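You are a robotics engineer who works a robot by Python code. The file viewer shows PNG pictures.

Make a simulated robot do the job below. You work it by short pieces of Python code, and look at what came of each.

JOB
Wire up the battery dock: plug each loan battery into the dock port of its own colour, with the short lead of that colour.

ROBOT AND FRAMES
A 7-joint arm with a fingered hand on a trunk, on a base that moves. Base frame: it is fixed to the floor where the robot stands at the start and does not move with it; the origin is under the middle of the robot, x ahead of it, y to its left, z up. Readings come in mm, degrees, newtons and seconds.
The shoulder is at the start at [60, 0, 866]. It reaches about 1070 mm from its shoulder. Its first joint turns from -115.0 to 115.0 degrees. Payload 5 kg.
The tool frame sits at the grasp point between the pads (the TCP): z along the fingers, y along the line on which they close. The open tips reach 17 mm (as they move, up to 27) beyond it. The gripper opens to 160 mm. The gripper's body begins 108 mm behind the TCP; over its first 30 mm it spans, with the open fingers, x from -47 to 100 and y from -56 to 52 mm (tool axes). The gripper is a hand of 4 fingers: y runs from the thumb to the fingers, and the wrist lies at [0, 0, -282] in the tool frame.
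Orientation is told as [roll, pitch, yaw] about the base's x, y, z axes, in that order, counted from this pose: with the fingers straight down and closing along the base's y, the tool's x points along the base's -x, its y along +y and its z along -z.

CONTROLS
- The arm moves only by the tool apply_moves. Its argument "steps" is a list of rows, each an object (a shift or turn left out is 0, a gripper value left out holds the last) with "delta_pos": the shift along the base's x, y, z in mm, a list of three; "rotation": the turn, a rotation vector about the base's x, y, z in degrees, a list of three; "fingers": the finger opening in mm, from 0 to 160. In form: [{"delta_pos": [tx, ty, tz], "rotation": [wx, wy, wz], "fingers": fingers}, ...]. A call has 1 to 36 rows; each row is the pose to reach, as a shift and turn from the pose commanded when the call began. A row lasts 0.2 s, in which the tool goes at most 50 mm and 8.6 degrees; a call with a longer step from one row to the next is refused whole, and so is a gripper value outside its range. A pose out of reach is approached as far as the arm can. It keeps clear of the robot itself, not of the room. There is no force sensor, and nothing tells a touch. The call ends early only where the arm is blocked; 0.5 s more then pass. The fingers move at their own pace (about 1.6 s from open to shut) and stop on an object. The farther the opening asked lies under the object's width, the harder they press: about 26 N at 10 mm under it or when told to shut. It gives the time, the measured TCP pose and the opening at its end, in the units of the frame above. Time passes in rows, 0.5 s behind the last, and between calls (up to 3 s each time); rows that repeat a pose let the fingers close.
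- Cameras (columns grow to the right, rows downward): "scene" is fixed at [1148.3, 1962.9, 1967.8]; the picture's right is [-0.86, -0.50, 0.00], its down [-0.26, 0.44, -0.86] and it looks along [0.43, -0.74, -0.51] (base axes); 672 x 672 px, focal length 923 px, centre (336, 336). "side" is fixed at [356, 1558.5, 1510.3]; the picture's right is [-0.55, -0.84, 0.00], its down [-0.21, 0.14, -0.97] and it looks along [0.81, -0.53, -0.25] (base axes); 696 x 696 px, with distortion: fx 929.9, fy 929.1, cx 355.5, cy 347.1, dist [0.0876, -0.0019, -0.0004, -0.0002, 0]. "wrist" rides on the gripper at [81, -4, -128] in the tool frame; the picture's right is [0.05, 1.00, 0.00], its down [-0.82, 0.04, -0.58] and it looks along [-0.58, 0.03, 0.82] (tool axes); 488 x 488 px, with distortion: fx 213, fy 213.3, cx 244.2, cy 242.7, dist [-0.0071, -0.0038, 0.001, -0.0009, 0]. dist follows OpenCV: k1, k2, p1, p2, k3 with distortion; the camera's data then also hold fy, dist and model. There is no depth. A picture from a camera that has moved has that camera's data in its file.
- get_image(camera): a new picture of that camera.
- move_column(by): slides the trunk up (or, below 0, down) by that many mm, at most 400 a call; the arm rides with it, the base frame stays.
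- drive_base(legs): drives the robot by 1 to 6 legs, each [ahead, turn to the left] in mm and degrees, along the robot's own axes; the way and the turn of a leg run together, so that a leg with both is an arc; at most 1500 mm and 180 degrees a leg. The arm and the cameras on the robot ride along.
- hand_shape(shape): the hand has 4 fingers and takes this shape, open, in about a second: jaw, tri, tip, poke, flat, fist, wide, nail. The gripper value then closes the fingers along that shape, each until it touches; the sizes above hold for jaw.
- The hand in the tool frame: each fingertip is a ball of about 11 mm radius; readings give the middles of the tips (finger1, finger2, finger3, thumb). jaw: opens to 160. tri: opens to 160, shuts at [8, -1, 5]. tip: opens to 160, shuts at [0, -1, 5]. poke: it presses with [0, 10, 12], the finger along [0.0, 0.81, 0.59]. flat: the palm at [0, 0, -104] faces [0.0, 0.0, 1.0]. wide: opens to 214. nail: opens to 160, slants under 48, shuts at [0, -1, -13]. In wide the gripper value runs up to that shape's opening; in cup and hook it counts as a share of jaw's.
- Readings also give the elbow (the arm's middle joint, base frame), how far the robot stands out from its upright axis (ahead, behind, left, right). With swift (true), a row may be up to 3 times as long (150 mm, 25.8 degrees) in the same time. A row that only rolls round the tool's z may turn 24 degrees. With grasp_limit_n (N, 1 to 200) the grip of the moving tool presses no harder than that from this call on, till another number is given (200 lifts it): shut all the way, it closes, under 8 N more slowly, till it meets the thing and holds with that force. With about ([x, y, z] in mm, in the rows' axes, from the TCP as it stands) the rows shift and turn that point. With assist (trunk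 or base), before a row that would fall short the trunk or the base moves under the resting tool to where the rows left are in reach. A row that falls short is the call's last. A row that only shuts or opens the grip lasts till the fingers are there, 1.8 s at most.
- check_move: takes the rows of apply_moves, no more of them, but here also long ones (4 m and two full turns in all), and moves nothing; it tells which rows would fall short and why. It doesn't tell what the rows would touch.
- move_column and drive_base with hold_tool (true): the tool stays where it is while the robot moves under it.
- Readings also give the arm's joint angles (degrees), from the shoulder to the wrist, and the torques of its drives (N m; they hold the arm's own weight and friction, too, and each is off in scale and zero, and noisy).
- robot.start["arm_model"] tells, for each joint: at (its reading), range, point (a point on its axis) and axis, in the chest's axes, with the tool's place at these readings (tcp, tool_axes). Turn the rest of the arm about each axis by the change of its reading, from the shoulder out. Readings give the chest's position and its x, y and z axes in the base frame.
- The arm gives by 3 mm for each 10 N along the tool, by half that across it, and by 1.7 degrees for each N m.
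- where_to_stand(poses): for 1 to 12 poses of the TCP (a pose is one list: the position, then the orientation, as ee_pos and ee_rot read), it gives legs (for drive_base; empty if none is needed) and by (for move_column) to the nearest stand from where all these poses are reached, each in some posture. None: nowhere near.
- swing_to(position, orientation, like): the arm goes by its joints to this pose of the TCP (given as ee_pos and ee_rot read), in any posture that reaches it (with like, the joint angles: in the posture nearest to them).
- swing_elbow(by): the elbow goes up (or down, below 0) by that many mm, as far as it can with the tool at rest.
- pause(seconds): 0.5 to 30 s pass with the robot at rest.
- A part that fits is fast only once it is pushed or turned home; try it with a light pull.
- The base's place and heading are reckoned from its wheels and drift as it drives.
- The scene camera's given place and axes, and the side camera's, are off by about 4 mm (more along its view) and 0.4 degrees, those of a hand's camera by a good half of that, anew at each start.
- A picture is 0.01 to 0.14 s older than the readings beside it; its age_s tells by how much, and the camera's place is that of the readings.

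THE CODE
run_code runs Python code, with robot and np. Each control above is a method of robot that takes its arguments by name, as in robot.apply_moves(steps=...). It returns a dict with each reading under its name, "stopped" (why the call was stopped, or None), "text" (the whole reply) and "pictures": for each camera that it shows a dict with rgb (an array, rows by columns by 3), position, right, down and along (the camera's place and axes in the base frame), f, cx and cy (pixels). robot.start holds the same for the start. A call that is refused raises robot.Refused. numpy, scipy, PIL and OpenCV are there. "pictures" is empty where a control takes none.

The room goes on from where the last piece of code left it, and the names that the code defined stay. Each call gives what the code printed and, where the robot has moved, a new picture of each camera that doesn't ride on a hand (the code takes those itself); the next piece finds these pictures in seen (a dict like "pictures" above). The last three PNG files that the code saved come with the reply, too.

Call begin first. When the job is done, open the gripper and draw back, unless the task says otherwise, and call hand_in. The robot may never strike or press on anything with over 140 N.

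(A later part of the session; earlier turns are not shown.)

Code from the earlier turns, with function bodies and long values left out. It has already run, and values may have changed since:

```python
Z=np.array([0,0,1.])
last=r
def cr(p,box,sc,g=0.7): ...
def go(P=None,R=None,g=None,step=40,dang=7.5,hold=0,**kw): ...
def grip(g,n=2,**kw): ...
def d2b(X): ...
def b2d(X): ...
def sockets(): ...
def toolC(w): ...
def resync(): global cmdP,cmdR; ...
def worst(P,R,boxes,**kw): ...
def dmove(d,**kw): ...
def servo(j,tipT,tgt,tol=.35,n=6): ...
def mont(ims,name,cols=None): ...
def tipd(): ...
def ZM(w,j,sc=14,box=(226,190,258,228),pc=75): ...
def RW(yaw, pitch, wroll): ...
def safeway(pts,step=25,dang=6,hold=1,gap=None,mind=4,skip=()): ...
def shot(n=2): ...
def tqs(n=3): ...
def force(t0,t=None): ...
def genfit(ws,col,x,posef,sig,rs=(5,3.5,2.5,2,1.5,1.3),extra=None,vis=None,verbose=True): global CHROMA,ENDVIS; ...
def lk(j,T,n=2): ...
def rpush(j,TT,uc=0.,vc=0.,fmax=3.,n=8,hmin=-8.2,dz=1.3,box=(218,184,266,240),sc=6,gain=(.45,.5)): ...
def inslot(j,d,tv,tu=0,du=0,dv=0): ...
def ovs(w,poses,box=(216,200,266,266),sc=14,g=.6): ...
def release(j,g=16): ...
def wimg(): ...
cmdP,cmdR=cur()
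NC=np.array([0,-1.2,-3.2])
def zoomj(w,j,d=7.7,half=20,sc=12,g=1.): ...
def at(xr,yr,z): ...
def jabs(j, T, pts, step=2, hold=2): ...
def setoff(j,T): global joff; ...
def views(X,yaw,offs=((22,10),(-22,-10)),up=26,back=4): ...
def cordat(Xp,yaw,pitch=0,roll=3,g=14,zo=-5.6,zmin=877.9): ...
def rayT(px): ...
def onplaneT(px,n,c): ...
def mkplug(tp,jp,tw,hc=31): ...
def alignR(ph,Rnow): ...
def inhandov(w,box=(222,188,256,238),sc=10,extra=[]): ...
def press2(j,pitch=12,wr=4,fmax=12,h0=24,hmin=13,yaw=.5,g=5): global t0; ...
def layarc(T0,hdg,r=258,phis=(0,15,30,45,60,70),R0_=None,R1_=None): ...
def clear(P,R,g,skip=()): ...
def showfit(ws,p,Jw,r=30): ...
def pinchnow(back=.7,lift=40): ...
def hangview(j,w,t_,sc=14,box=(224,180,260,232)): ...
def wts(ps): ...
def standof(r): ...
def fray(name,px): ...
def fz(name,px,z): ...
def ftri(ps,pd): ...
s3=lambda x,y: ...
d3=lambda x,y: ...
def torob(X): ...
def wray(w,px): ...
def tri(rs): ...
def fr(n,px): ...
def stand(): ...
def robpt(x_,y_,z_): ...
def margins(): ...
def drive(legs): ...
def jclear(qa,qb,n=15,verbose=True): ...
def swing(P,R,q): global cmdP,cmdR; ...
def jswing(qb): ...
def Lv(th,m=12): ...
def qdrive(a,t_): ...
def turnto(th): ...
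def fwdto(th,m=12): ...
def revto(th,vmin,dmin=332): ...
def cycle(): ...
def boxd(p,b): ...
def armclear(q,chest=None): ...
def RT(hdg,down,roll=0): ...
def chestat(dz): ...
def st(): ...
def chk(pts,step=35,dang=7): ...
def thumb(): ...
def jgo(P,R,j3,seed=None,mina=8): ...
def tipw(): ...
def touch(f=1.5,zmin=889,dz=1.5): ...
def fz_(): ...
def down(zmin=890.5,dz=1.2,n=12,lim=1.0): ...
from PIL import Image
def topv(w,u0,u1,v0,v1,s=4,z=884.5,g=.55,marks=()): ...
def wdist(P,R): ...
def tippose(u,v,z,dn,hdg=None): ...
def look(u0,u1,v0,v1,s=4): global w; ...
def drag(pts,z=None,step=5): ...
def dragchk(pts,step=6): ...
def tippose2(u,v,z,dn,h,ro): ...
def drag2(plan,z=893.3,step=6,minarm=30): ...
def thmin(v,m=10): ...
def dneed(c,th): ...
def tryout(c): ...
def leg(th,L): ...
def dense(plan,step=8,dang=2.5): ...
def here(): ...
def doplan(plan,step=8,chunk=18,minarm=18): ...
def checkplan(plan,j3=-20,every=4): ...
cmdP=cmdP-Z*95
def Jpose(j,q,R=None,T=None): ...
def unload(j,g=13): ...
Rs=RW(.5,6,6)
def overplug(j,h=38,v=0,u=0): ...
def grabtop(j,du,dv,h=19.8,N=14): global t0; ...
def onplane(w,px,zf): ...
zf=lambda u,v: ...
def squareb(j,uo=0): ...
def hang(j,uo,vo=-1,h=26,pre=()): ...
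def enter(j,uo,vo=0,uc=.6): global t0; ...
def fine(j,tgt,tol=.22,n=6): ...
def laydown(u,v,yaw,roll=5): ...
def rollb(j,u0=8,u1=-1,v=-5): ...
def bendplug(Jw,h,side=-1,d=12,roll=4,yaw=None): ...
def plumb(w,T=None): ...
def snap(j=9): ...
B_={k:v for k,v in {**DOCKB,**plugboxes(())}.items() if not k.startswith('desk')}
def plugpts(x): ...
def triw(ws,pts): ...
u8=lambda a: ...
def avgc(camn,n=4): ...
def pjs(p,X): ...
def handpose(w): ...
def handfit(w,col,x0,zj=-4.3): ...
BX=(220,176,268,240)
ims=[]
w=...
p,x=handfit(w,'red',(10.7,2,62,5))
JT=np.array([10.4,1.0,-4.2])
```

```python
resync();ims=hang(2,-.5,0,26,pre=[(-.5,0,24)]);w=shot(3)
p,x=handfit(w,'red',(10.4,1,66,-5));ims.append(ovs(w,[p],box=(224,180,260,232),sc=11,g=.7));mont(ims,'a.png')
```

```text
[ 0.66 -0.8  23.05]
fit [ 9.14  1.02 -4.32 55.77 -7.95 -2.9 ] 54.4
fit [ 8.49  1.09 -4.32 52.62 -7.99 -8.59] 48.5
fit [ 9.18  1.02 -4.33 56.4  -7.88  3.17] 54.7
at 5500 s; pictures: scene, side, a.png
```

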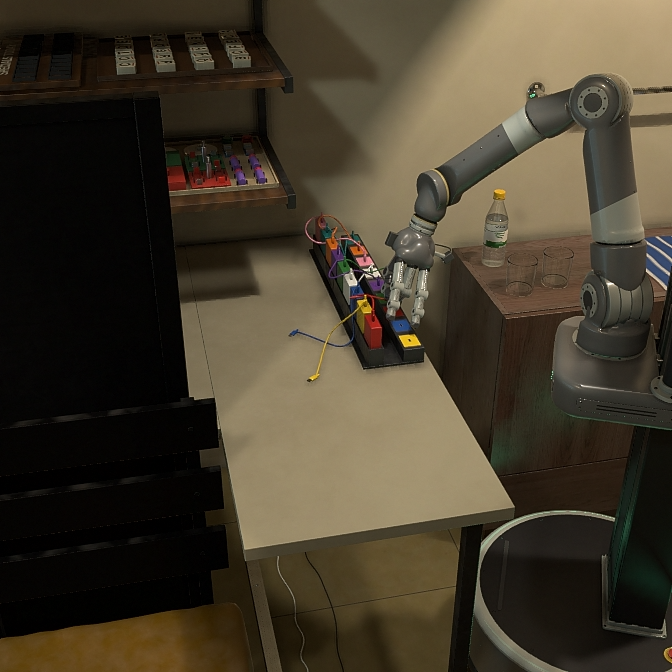

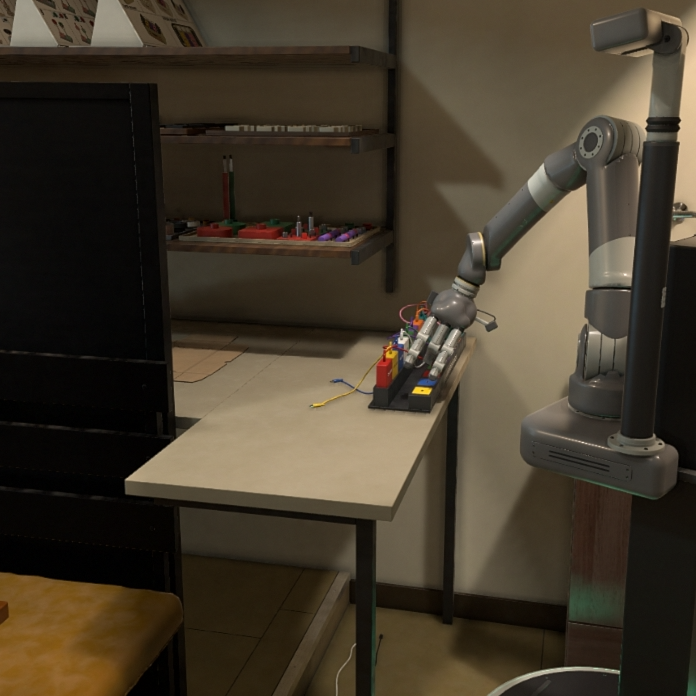

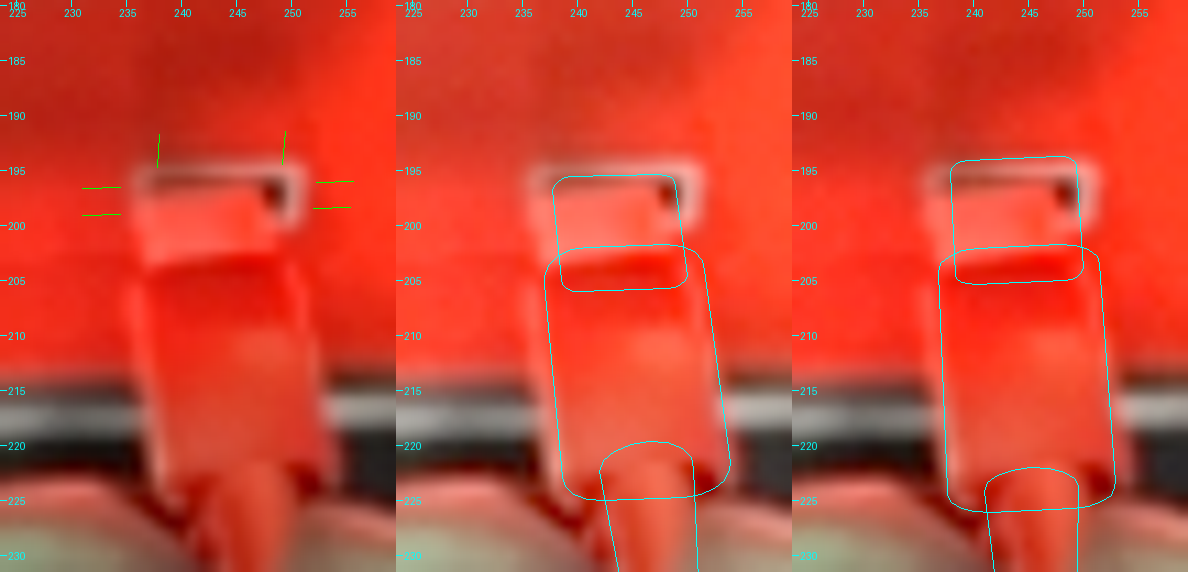

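```python
go(cmdP+Z*3.5,step=1.5,hold=3);setoff(2,JT)
mont(hang(2,-.6,-.6,25.3),'a.png')
```

```text
joff [-1.5  -0.43  2.99] [ 1.38  0.07 26.17]
[ 0.19 -0.72 26.08]
at 5504 s; pictures: scene, side, a.png
```

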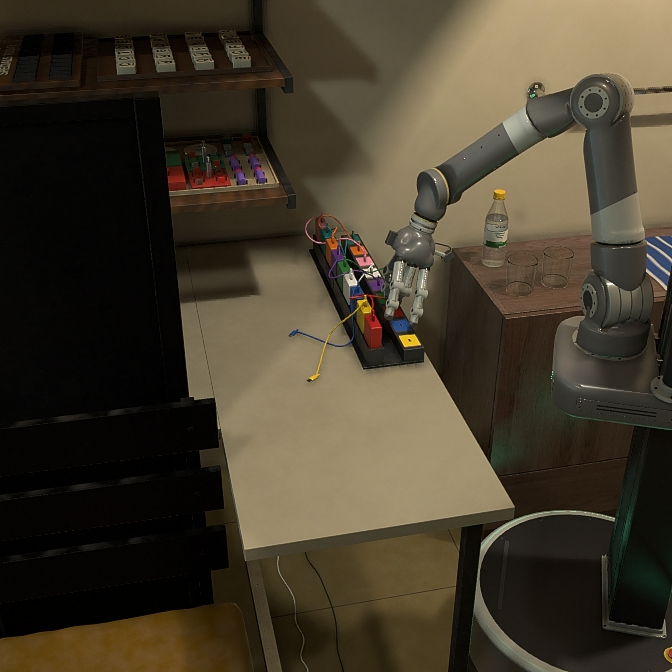

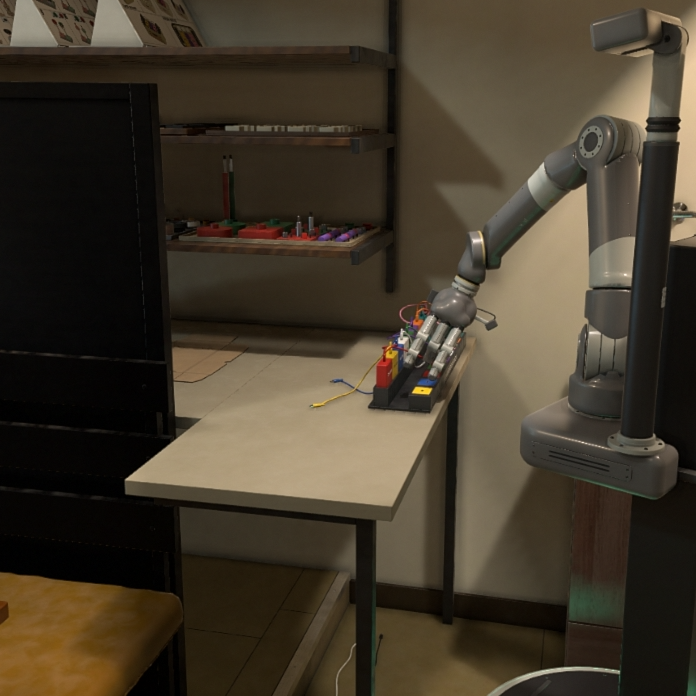

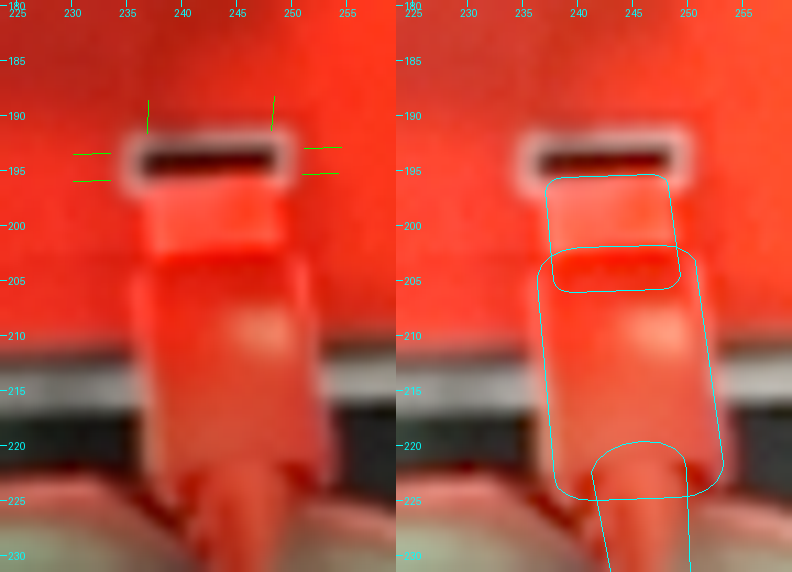

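```python
ims=[];B2=(224,180,260,236)
w,t_=servo(2,JT,(.3,.2,24.),tol=.35,n=5);print(t_);ims.append(ZM(shot(2),2,8,B2,pc=80))
t0=tqs(3)
for k in range(3):
    dmove([(.3-t_[0])*.5,(.2-t_[1])*.5,-1.0]);w,t_=lk(2,JT,2);print(t_,force(t0));ims.append(ZM(w,2,8,B2,pc=80))
mont(ims,'a.png')
```

```text
[ 0.03  0.34 24.19]
[ 0.37  0.3  22.7 ] [ 0.1   0.33 -0.64]
[ 0.46  0.25 22.15] [ 0.43 -0.83 -1.04]
[ 0.49  0.2  21.69] [ 0.25 -0.39 -1.72]
at 5508 s; pictures: scene, side, a.png
```

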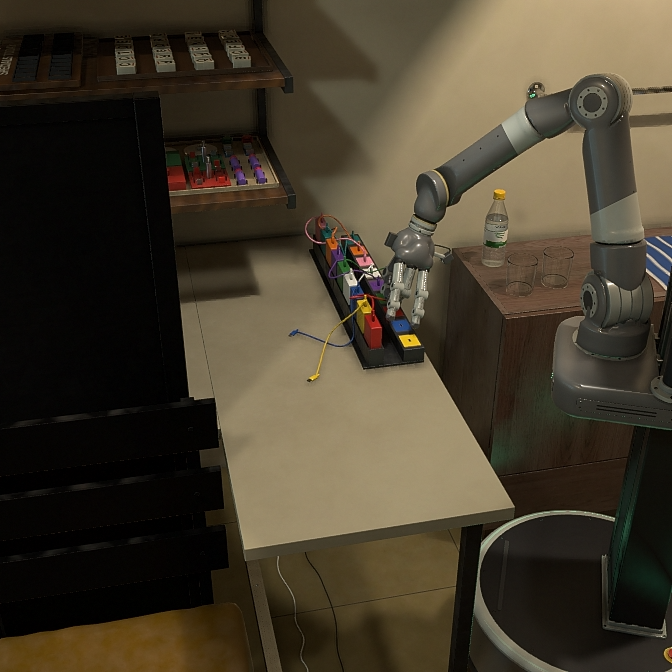

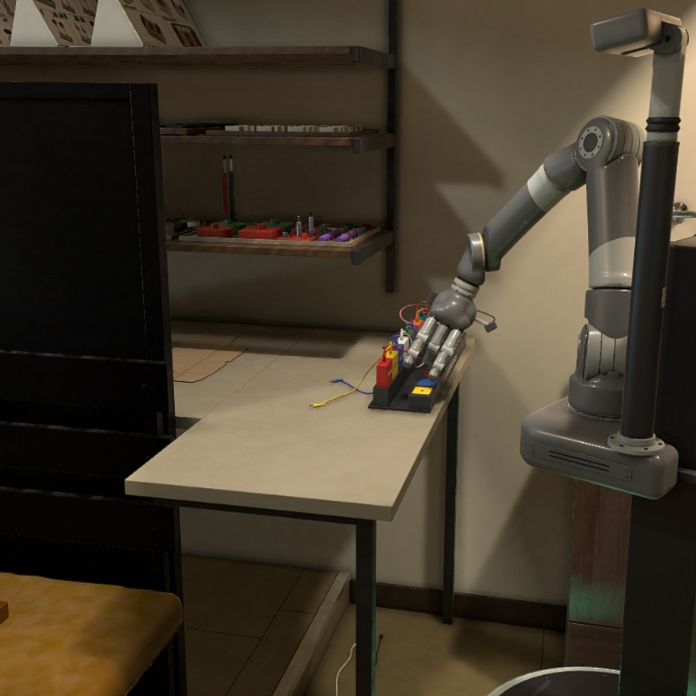

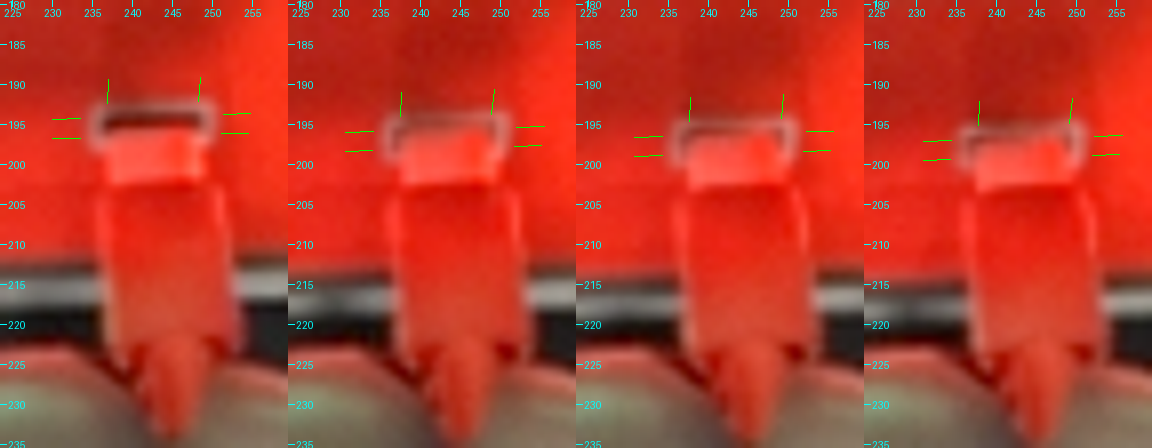

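```python
ims=rpush(2,JT,.4,.2,fmax=8.5,hmin=12,n=7,box=B2,sc=7);w=shot(3);ims.append(ovs(w,[inslot(2,2.3,0,0)],box=B2,sc=7,g=.7));mont(ims,'a.png')
```

```text
[ 0.11 -0.23 21.17] [ 0.34 -0.57 -1.9 ] 18.4
[ 0.32  0.72 20.66] [ 1.25 -0.7  -6.35] 18.4
[-0.16 -0.71 19.34] [ 1.77  0.13 -5.59] 18.4
[ 0.04 -0.25 18.09] [ 1.47  2.23 -6.34] 18.4
[ 1.49 -0.47 16.94] [ 0.73  1.39 -4.64] 18.4
[ 1.09 -0.35 16.49] [ 0.71  0.65 -5.8 ] 18.4
[-0.42  0.94 15.67] [ 1.14 -1.35 -7.55] 18.4
at 5514 s; pictures: scene, side, a.png
```

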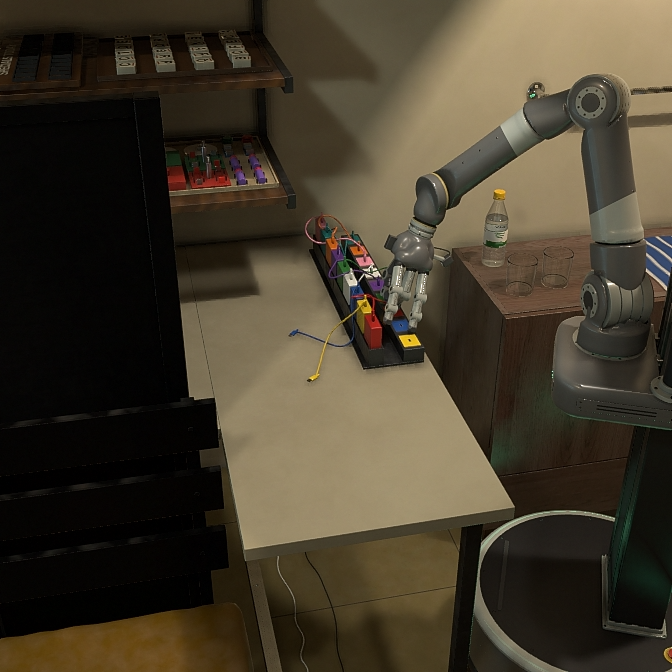

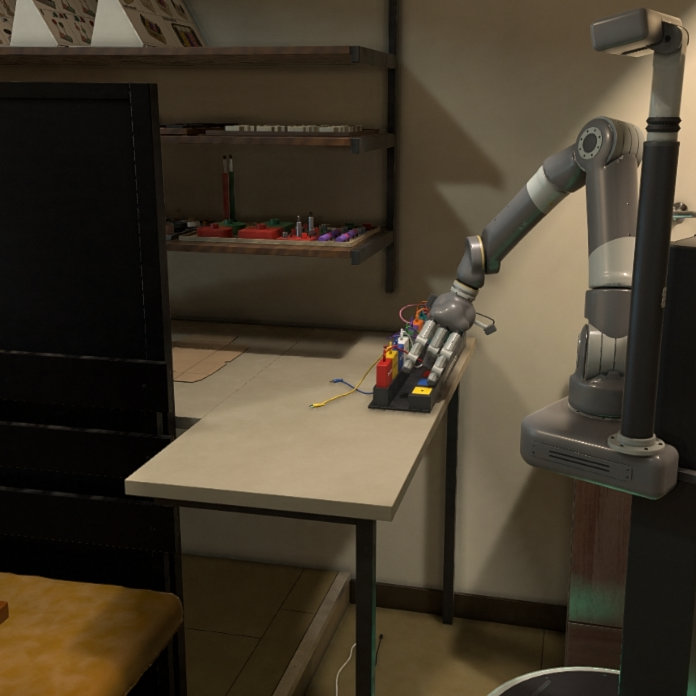

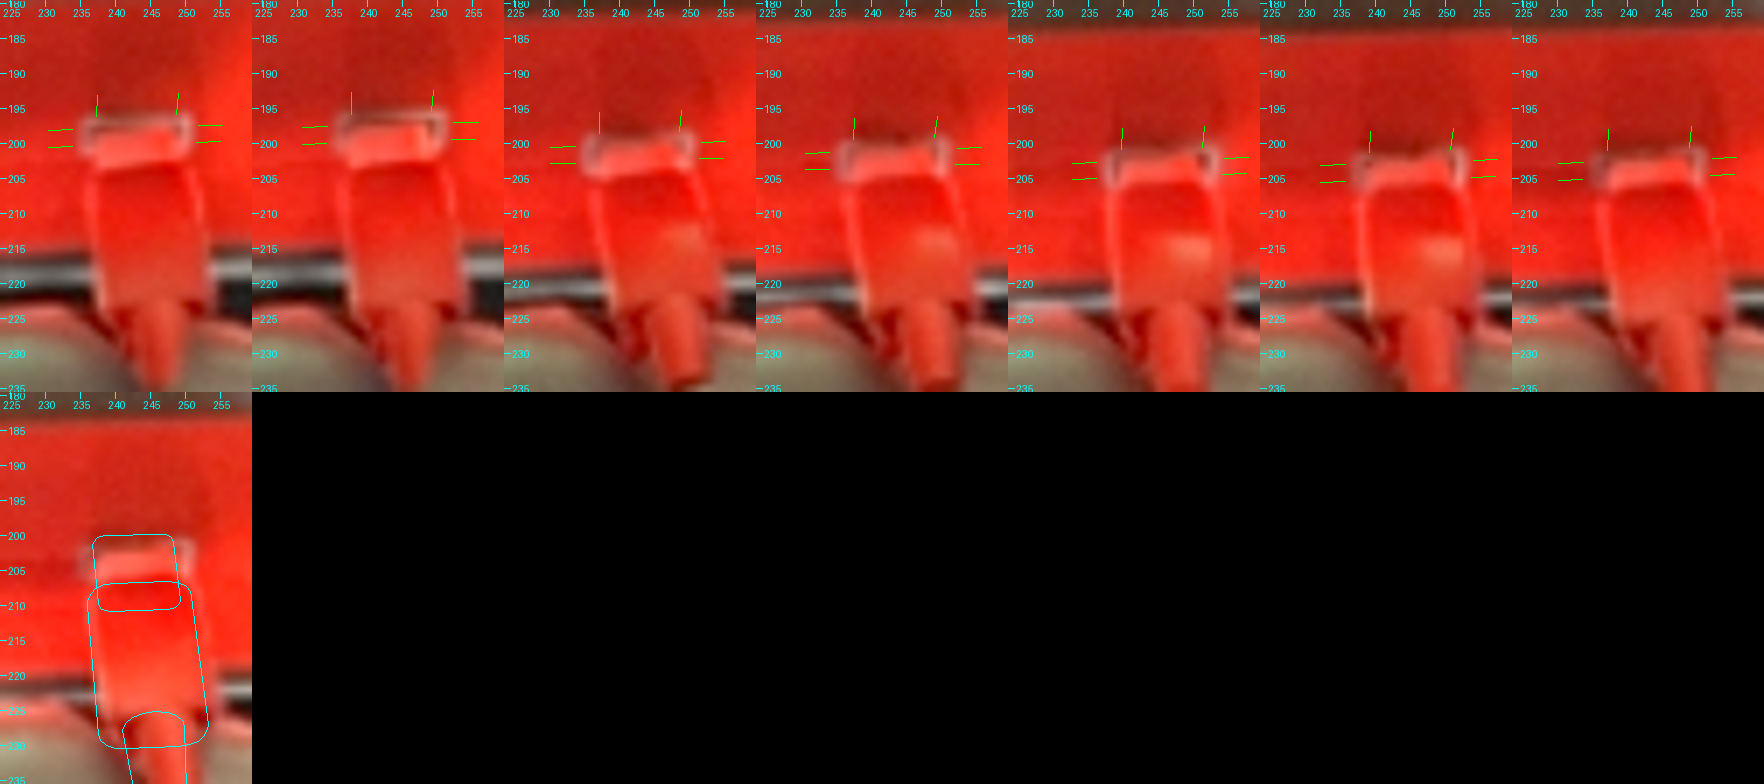

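```python
print({k:last[k] for k in last if 'finger' in k or 'thumb' in k or 'tips' in k})
Pm,Rm=toolC(w);print(worst(Pm,Rm,B_,gap=2,shut=True,shape='nail'))
J_=cmdP+cmdR@JT;R2=RW(.5,24,9.5);go(J_-R2@JT,R2,step=1,dang=1,hold=2);w,t_=lk(2,JT,2);print(t_,force(t0),last['joint angles'])
ims=[ZM(w,2,7,B2)]+rpush(2,JT,1.6,.3,fmax=8.8,hmin=10.5,n=4,box=B2,sc=7);w=shot(3);ims.append(ovs(w,[inslot(2,3,0,0)],box=B2,sc=7,g=.7));mont(ims,'a.png')
```

```text
{'finger_gap': 0.2, 'fingertips': [[29.2, 99.8, 2.1], [0.2, 7.8, -10.7], [-30.0, 99.8, 2.4], [0.0, -10.6, -14.2]]}
('bar', -0.3, [30, 100, 4])
[-0.07  0.47 15.32] [ 0.06  0.12 -6.89] [63.8, 18.1, 44.2, 120.7, 6.9, 43.7, -161.7]
[ 0.5   0.44 14.73] [ 0.53 -2.18 -8.43] 18.4
[ 0.85  0.43 13.96] [  1.34  -1.62 -10.62] 18.4
at 5517 s; pictures: scene, side, a.png
```

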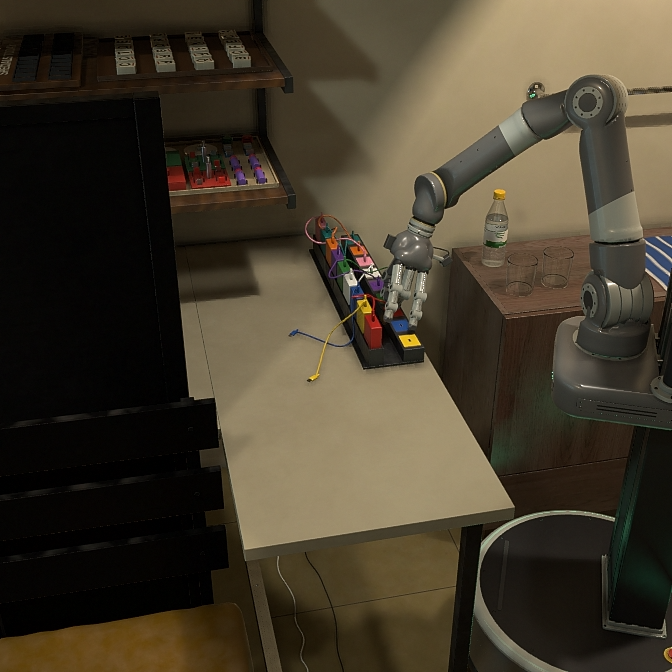

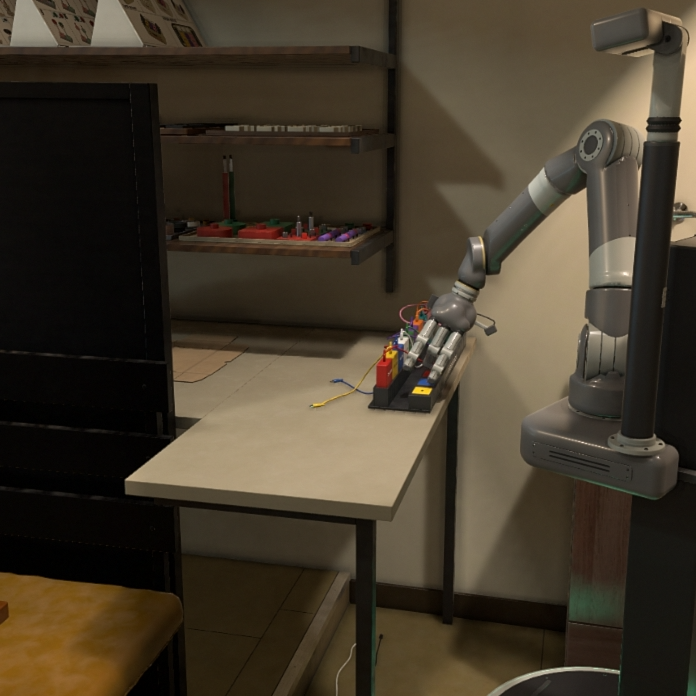

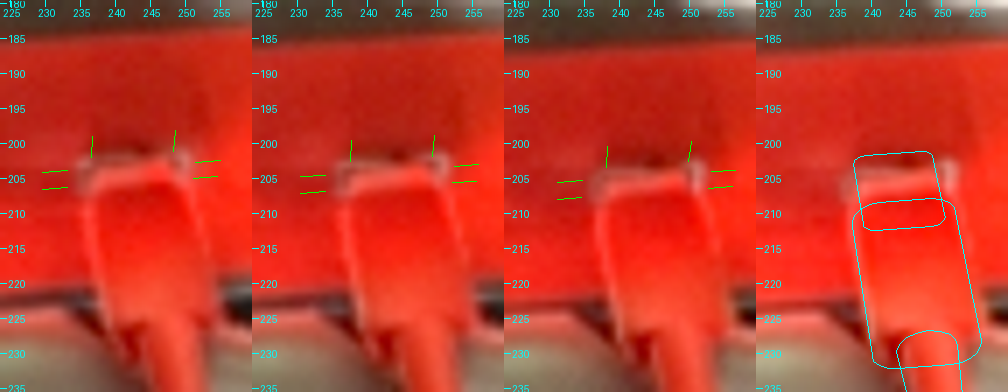

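```python
def letgo(j):
    ims=[]
    for k in range(6):
        F=force(t0)
        if F[2]>-4:break
        dmove([0,0,1.3])
    print('left',force(t0))
    for g_ in (5,9,14):
        grip(g_,3,grasp_limit_n=200);ims.append(ZM(wimg(),j,6,(216,180,272,244),pc=85))
    dmove([0,-1,14]);w=shot(4);ims.append(ZM(w,j,6,(216,170,272,234),pc=85));return ims,w
ims,w=letgo(2);ims.append(ovs(w,[inslot(2,4.5,0,0)],box=(216,170,272,234),sc=6,g=.7));mont(ims,'a.png');print(np.round(Rs,2),NC)
Image.fromarray(cr(u8(w['rgb']),(64,104,424,464),2.4,.7)).save('b.png')
```

```text
left [ 0.36 -1.41 -3.72]
[[-0.73 -0.68  0.01]
 [-0.68  0.72  0.15]
 [-0.1   0.1  -0.99]] [ 0.  -1.2 -3.2]
at 5523 s; pictures: scene, side, a.png, b.png
```

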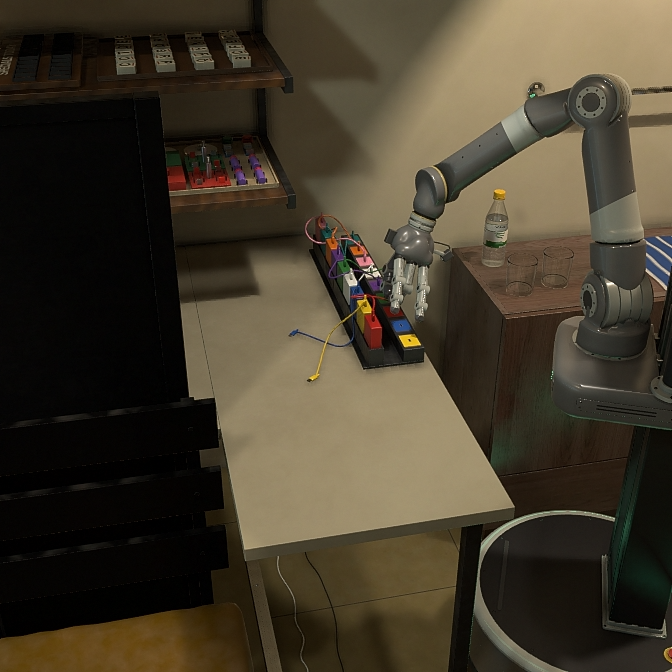

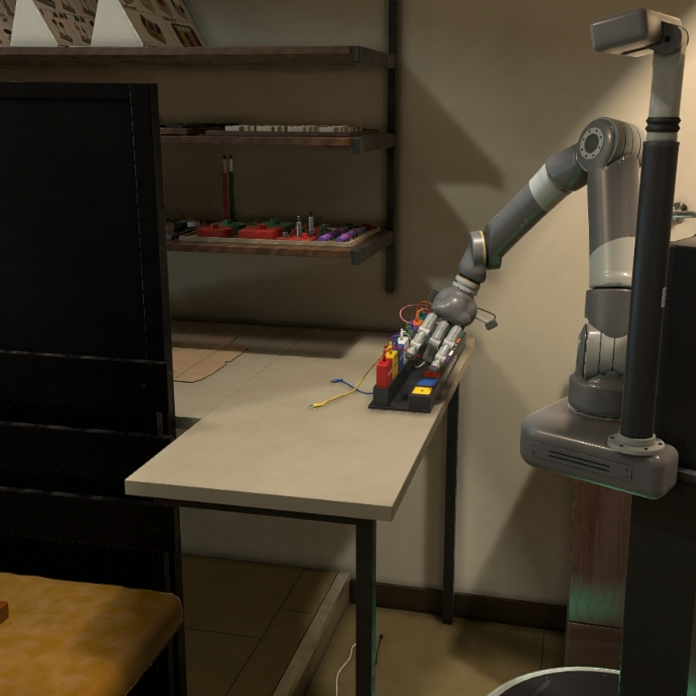

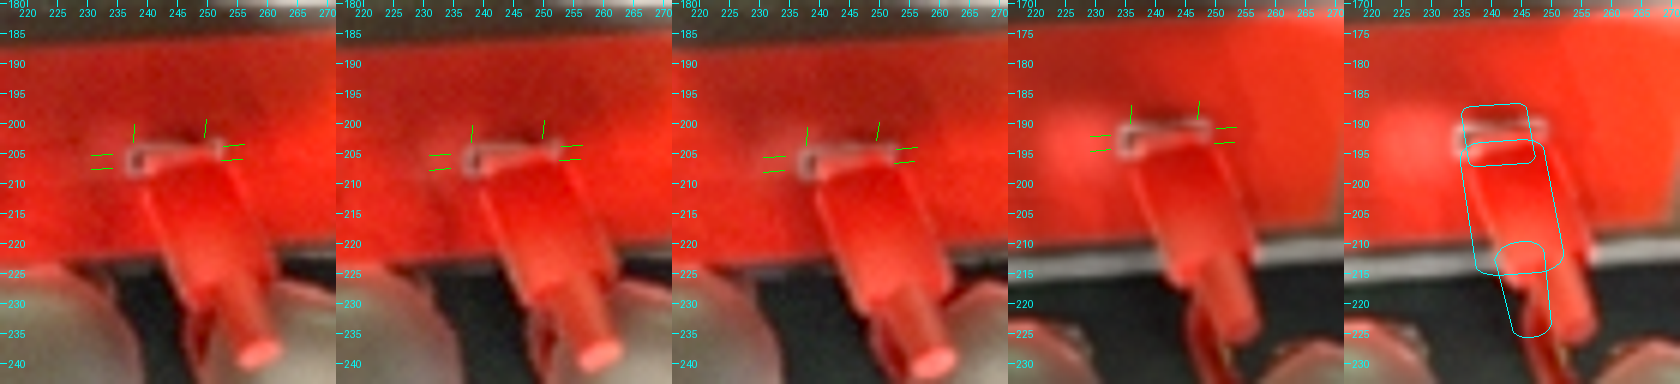

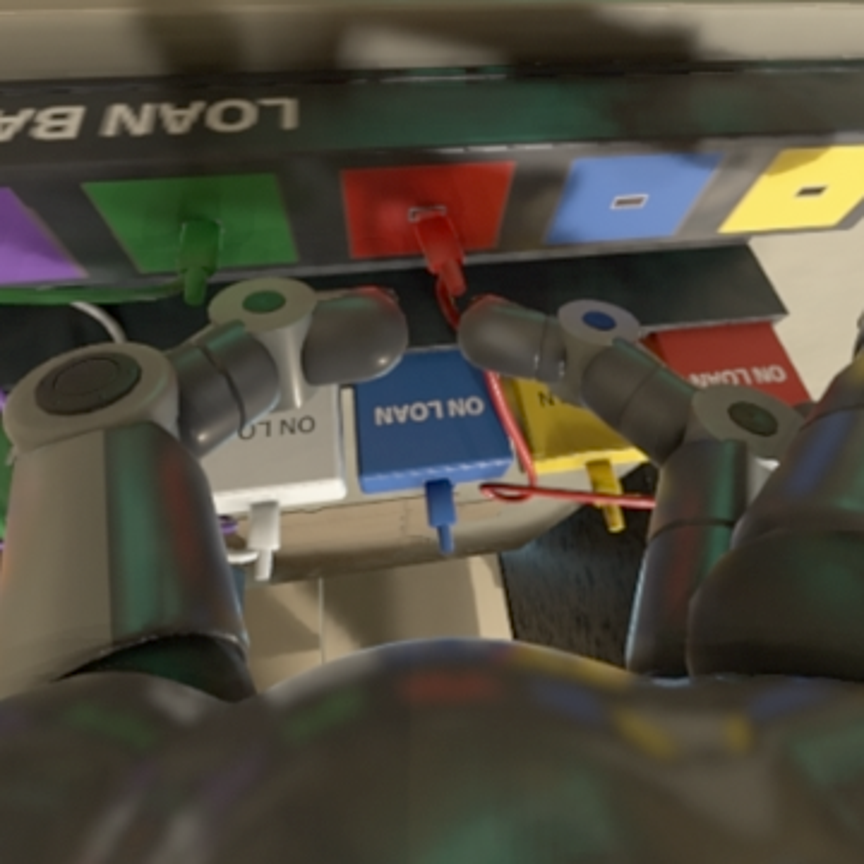

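```python
w0=w;w=overplug(2,36,-1,-2)
def slotfit(ws,j,col,x0=(4.,0,0)):
    f=lambda x:inslot(j,x[0],x[1],x[2],du=x[3],dv=x[4])
    p,x,sc=genfit(ws,col,list(x0)+[0,0],f,[3,20,20,.8,.5],rs=(3,2.5,2,1.5,1.3))
    J=b2d(p[0]-15.4*p[1][:,0])-sockets()[j];print('J',J);return p,x,J
p,x,J=slotfit([w0,w],2,'red',(4.5,3,-10))
mont([ovs(w_,[p],box=(216,170,272,244),sc=9,g=.7) for w_ in (w0,w)],'a.png');st()
```

```text
min dock ('plug3', 16.6, [0, -39, -13]) [1105.58 1633.79  954.94] furn ('bracket', 179.4, [-52, 0, -137]) [1101.73 1621.86  959.65]
fit [ 1.4  -4.2  -8.91  0.54 -0.42] 75.7
J [-2.78 -1.99 21.39]
[  49.3   18.1   37.7  111.9  -19.7   61.4 -143.9] elbow [ 949. 1301. 1427.] arm (np.float64(57.3), 'wrist', 'cords') chest 1070.0
at 5526 s; pictures: scene, side, a.png
```

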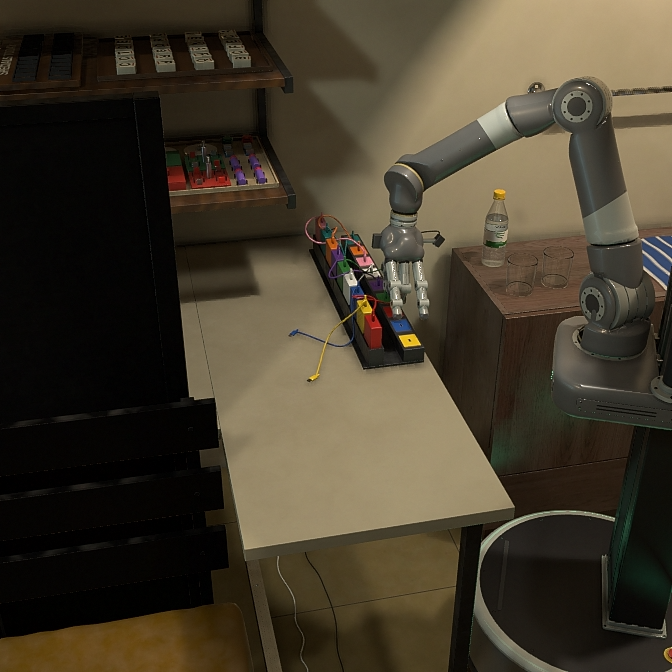

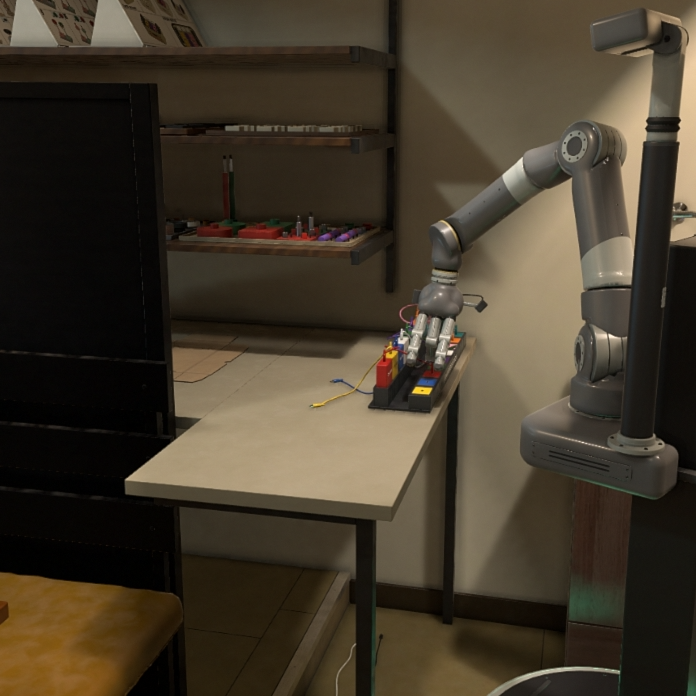

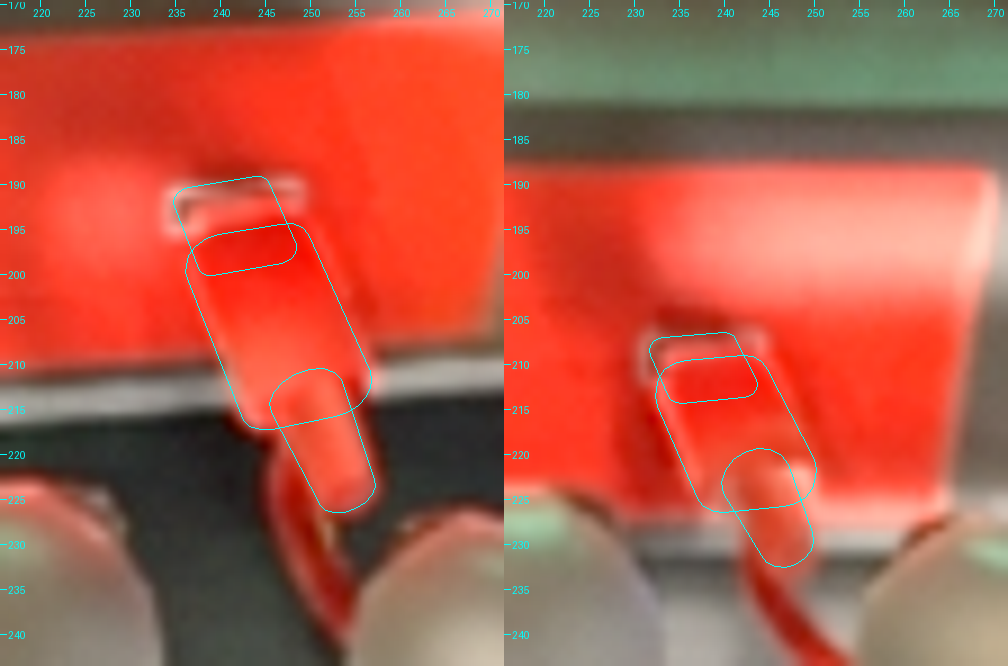

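```python
grabtop(2,-2.5,-.5,18.8)
```

```text
[-2.48 -1.17 28.52]
[-3.01 -0.79 19.33]
[-1.84 -1.1  19.38] [-0.78 -0.12 -0.08] 26.799999999999997
[-1.04 -0.55 19.48] [ 0.71  0.27 -0.89] 26.799999999999997
[ 0.   -0.18 19.38] [ 1.27  0.74 -2.12] 25.8
[ 0.1  -0.23 19.43] [ 1.25  0.99 -2.48] 25.8
at 5536 s; pictures: scene, side, a.png
```

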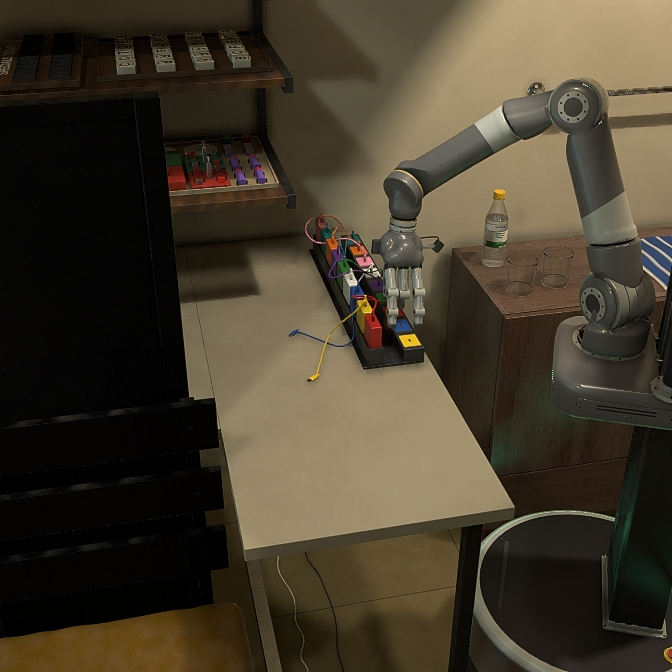

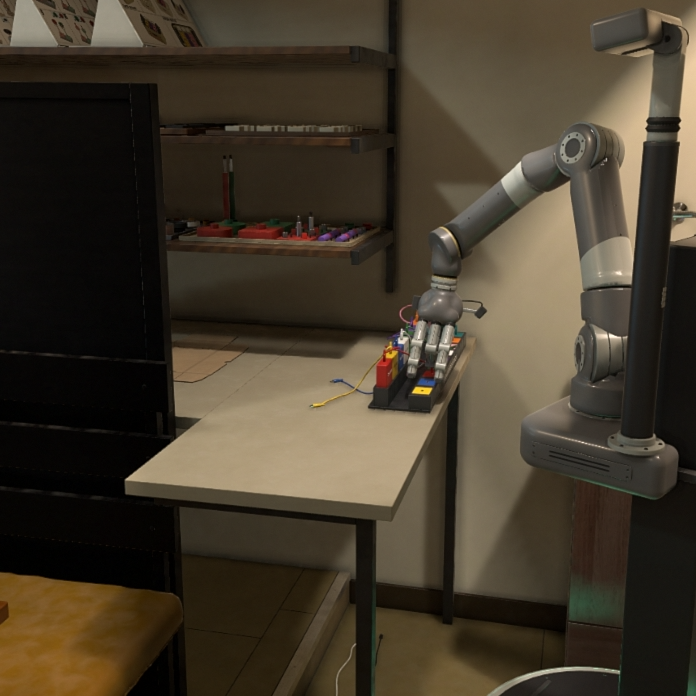

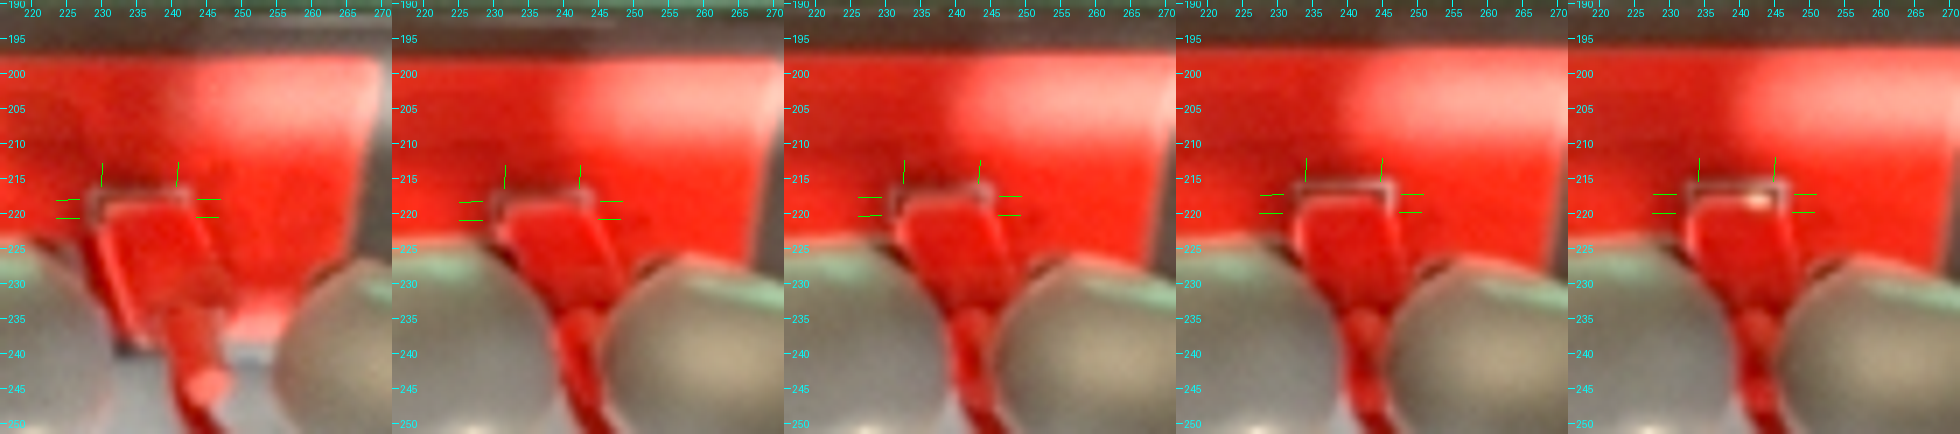

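```python
ims=rpush(2,NC,.6,0,fmax=12.5,hmin=13.3,n=12,box=(220,200,268,252),sc=6);mont(ims,'a.png')
```

```text
[ 0.14 -0.24 19.38] [ 0.86  0.71 -4.56] 25.5
[ 0.87  0.88 18.44] [ 1.02  0.78 -6.5 ] 25.5
[ 0.97  1.04 18.26] [ 1.14  0.43 -7.37] 25.5
[ 1.05  0.3  18.02] [ 0.9  -0.33 -9.22] 25.5
[ 1.11  0.11 17.38] [-0.12  0.24 -9.92] 26.5
[ 0.92  0.02 15.25] [-0.49  1.66 -8.49] 25.6
[ 0.94 -0.05 14.4 ] [ 0.93  1.12 -9.35] 26.6
[ 0.75 -0.11 14.04] [  0.1    1.38 -11.34] 26.6
[ 0.95 -0.03 13.66] [  1.5    1.35 -14.24] 26.6
at 5541 s; pictures: scene, side, a.png
```

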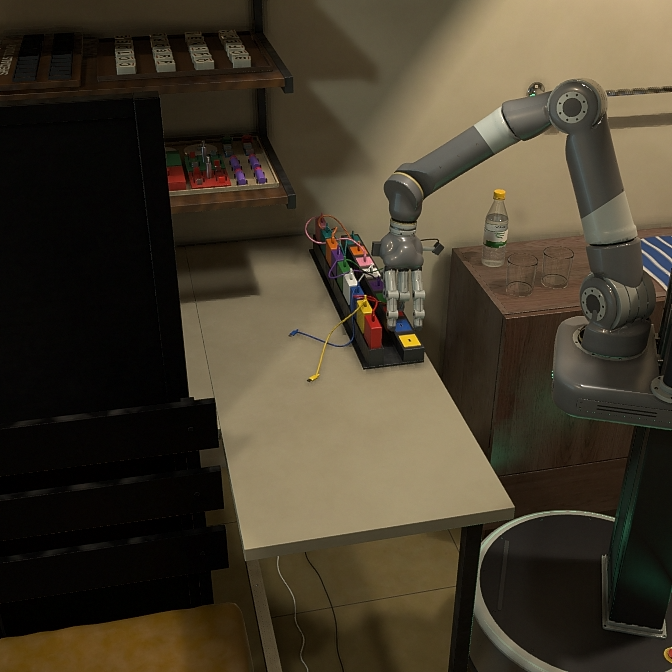

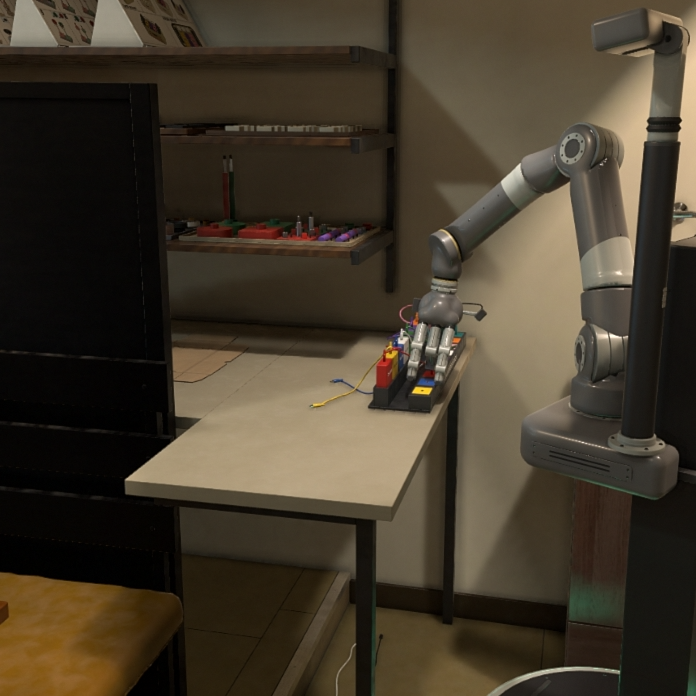

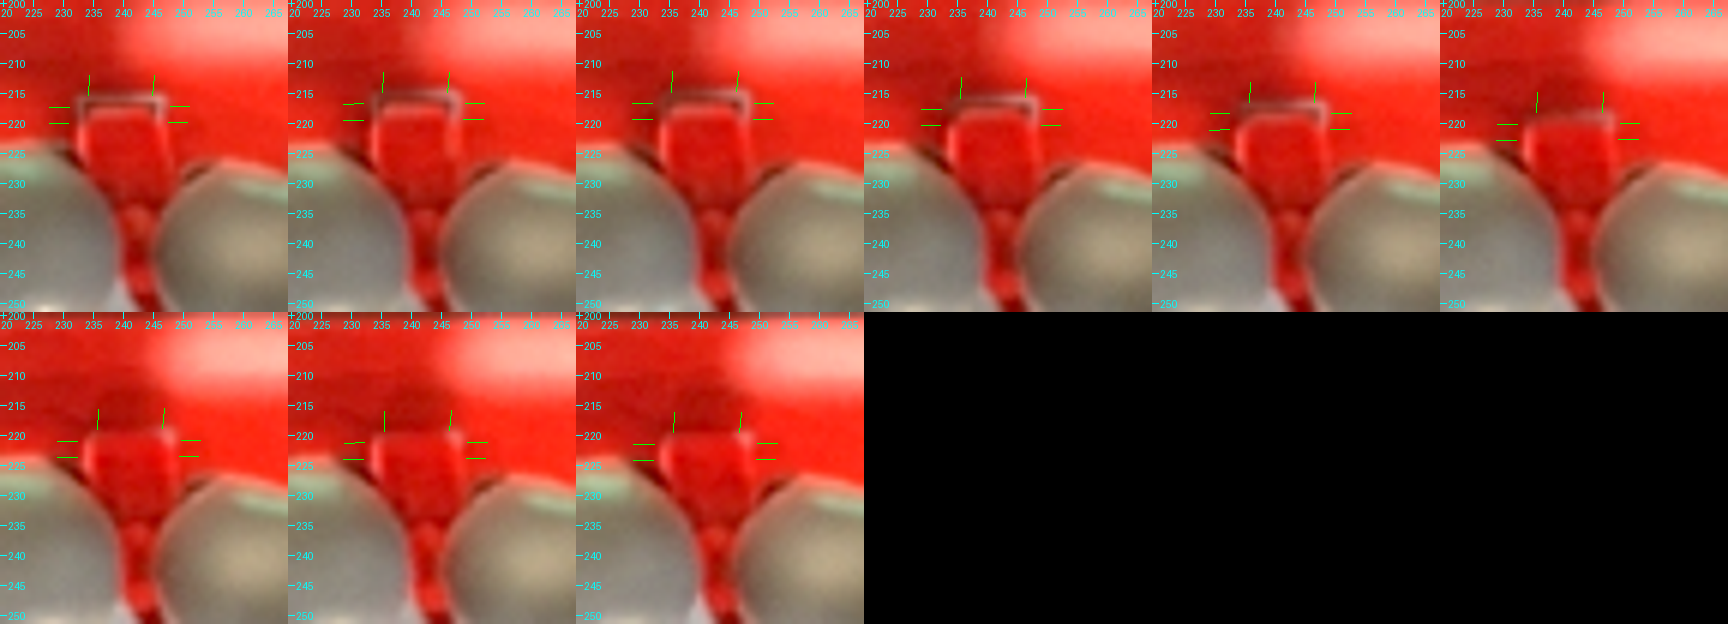

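```python
i0=release(2)
R=RW(-4,24,4);P=d2b(sockets()[2]+[10,-20,52]);safeway([(cmdP+Z*15,cmdR),(P+Z*8,R),(P,R)],step=10,dang=4,hold=2);w=shot(6)
mont([i0]+zoomj(w,2,g=.9)+zoomj(w,3,g=.7)[1:],'a.png');st()
Image.fromarray(cr(u8(w['rgb']),(24,84,464,424),2.4,.7)).save('b.png')
```

```text
left [ 0.51  0.53 -1.86]
min dock ('plug2', 23.8, [0, -20, -14]) [1104.95 1600.    952.8 ] furn ('bracket', 196.8, [-52, 0, -137]) [1104.95 1600.    960.3 ]
[  64.7    6.4   40.6  124.8   13.    45.5 -165.3] elbow [ 883. 1262. 1452.] arm (np.float64(85.4), 'wrist', 'cords') chest 1068.9
at 5550 s; pictures: scene, side, a.png, b.png
```

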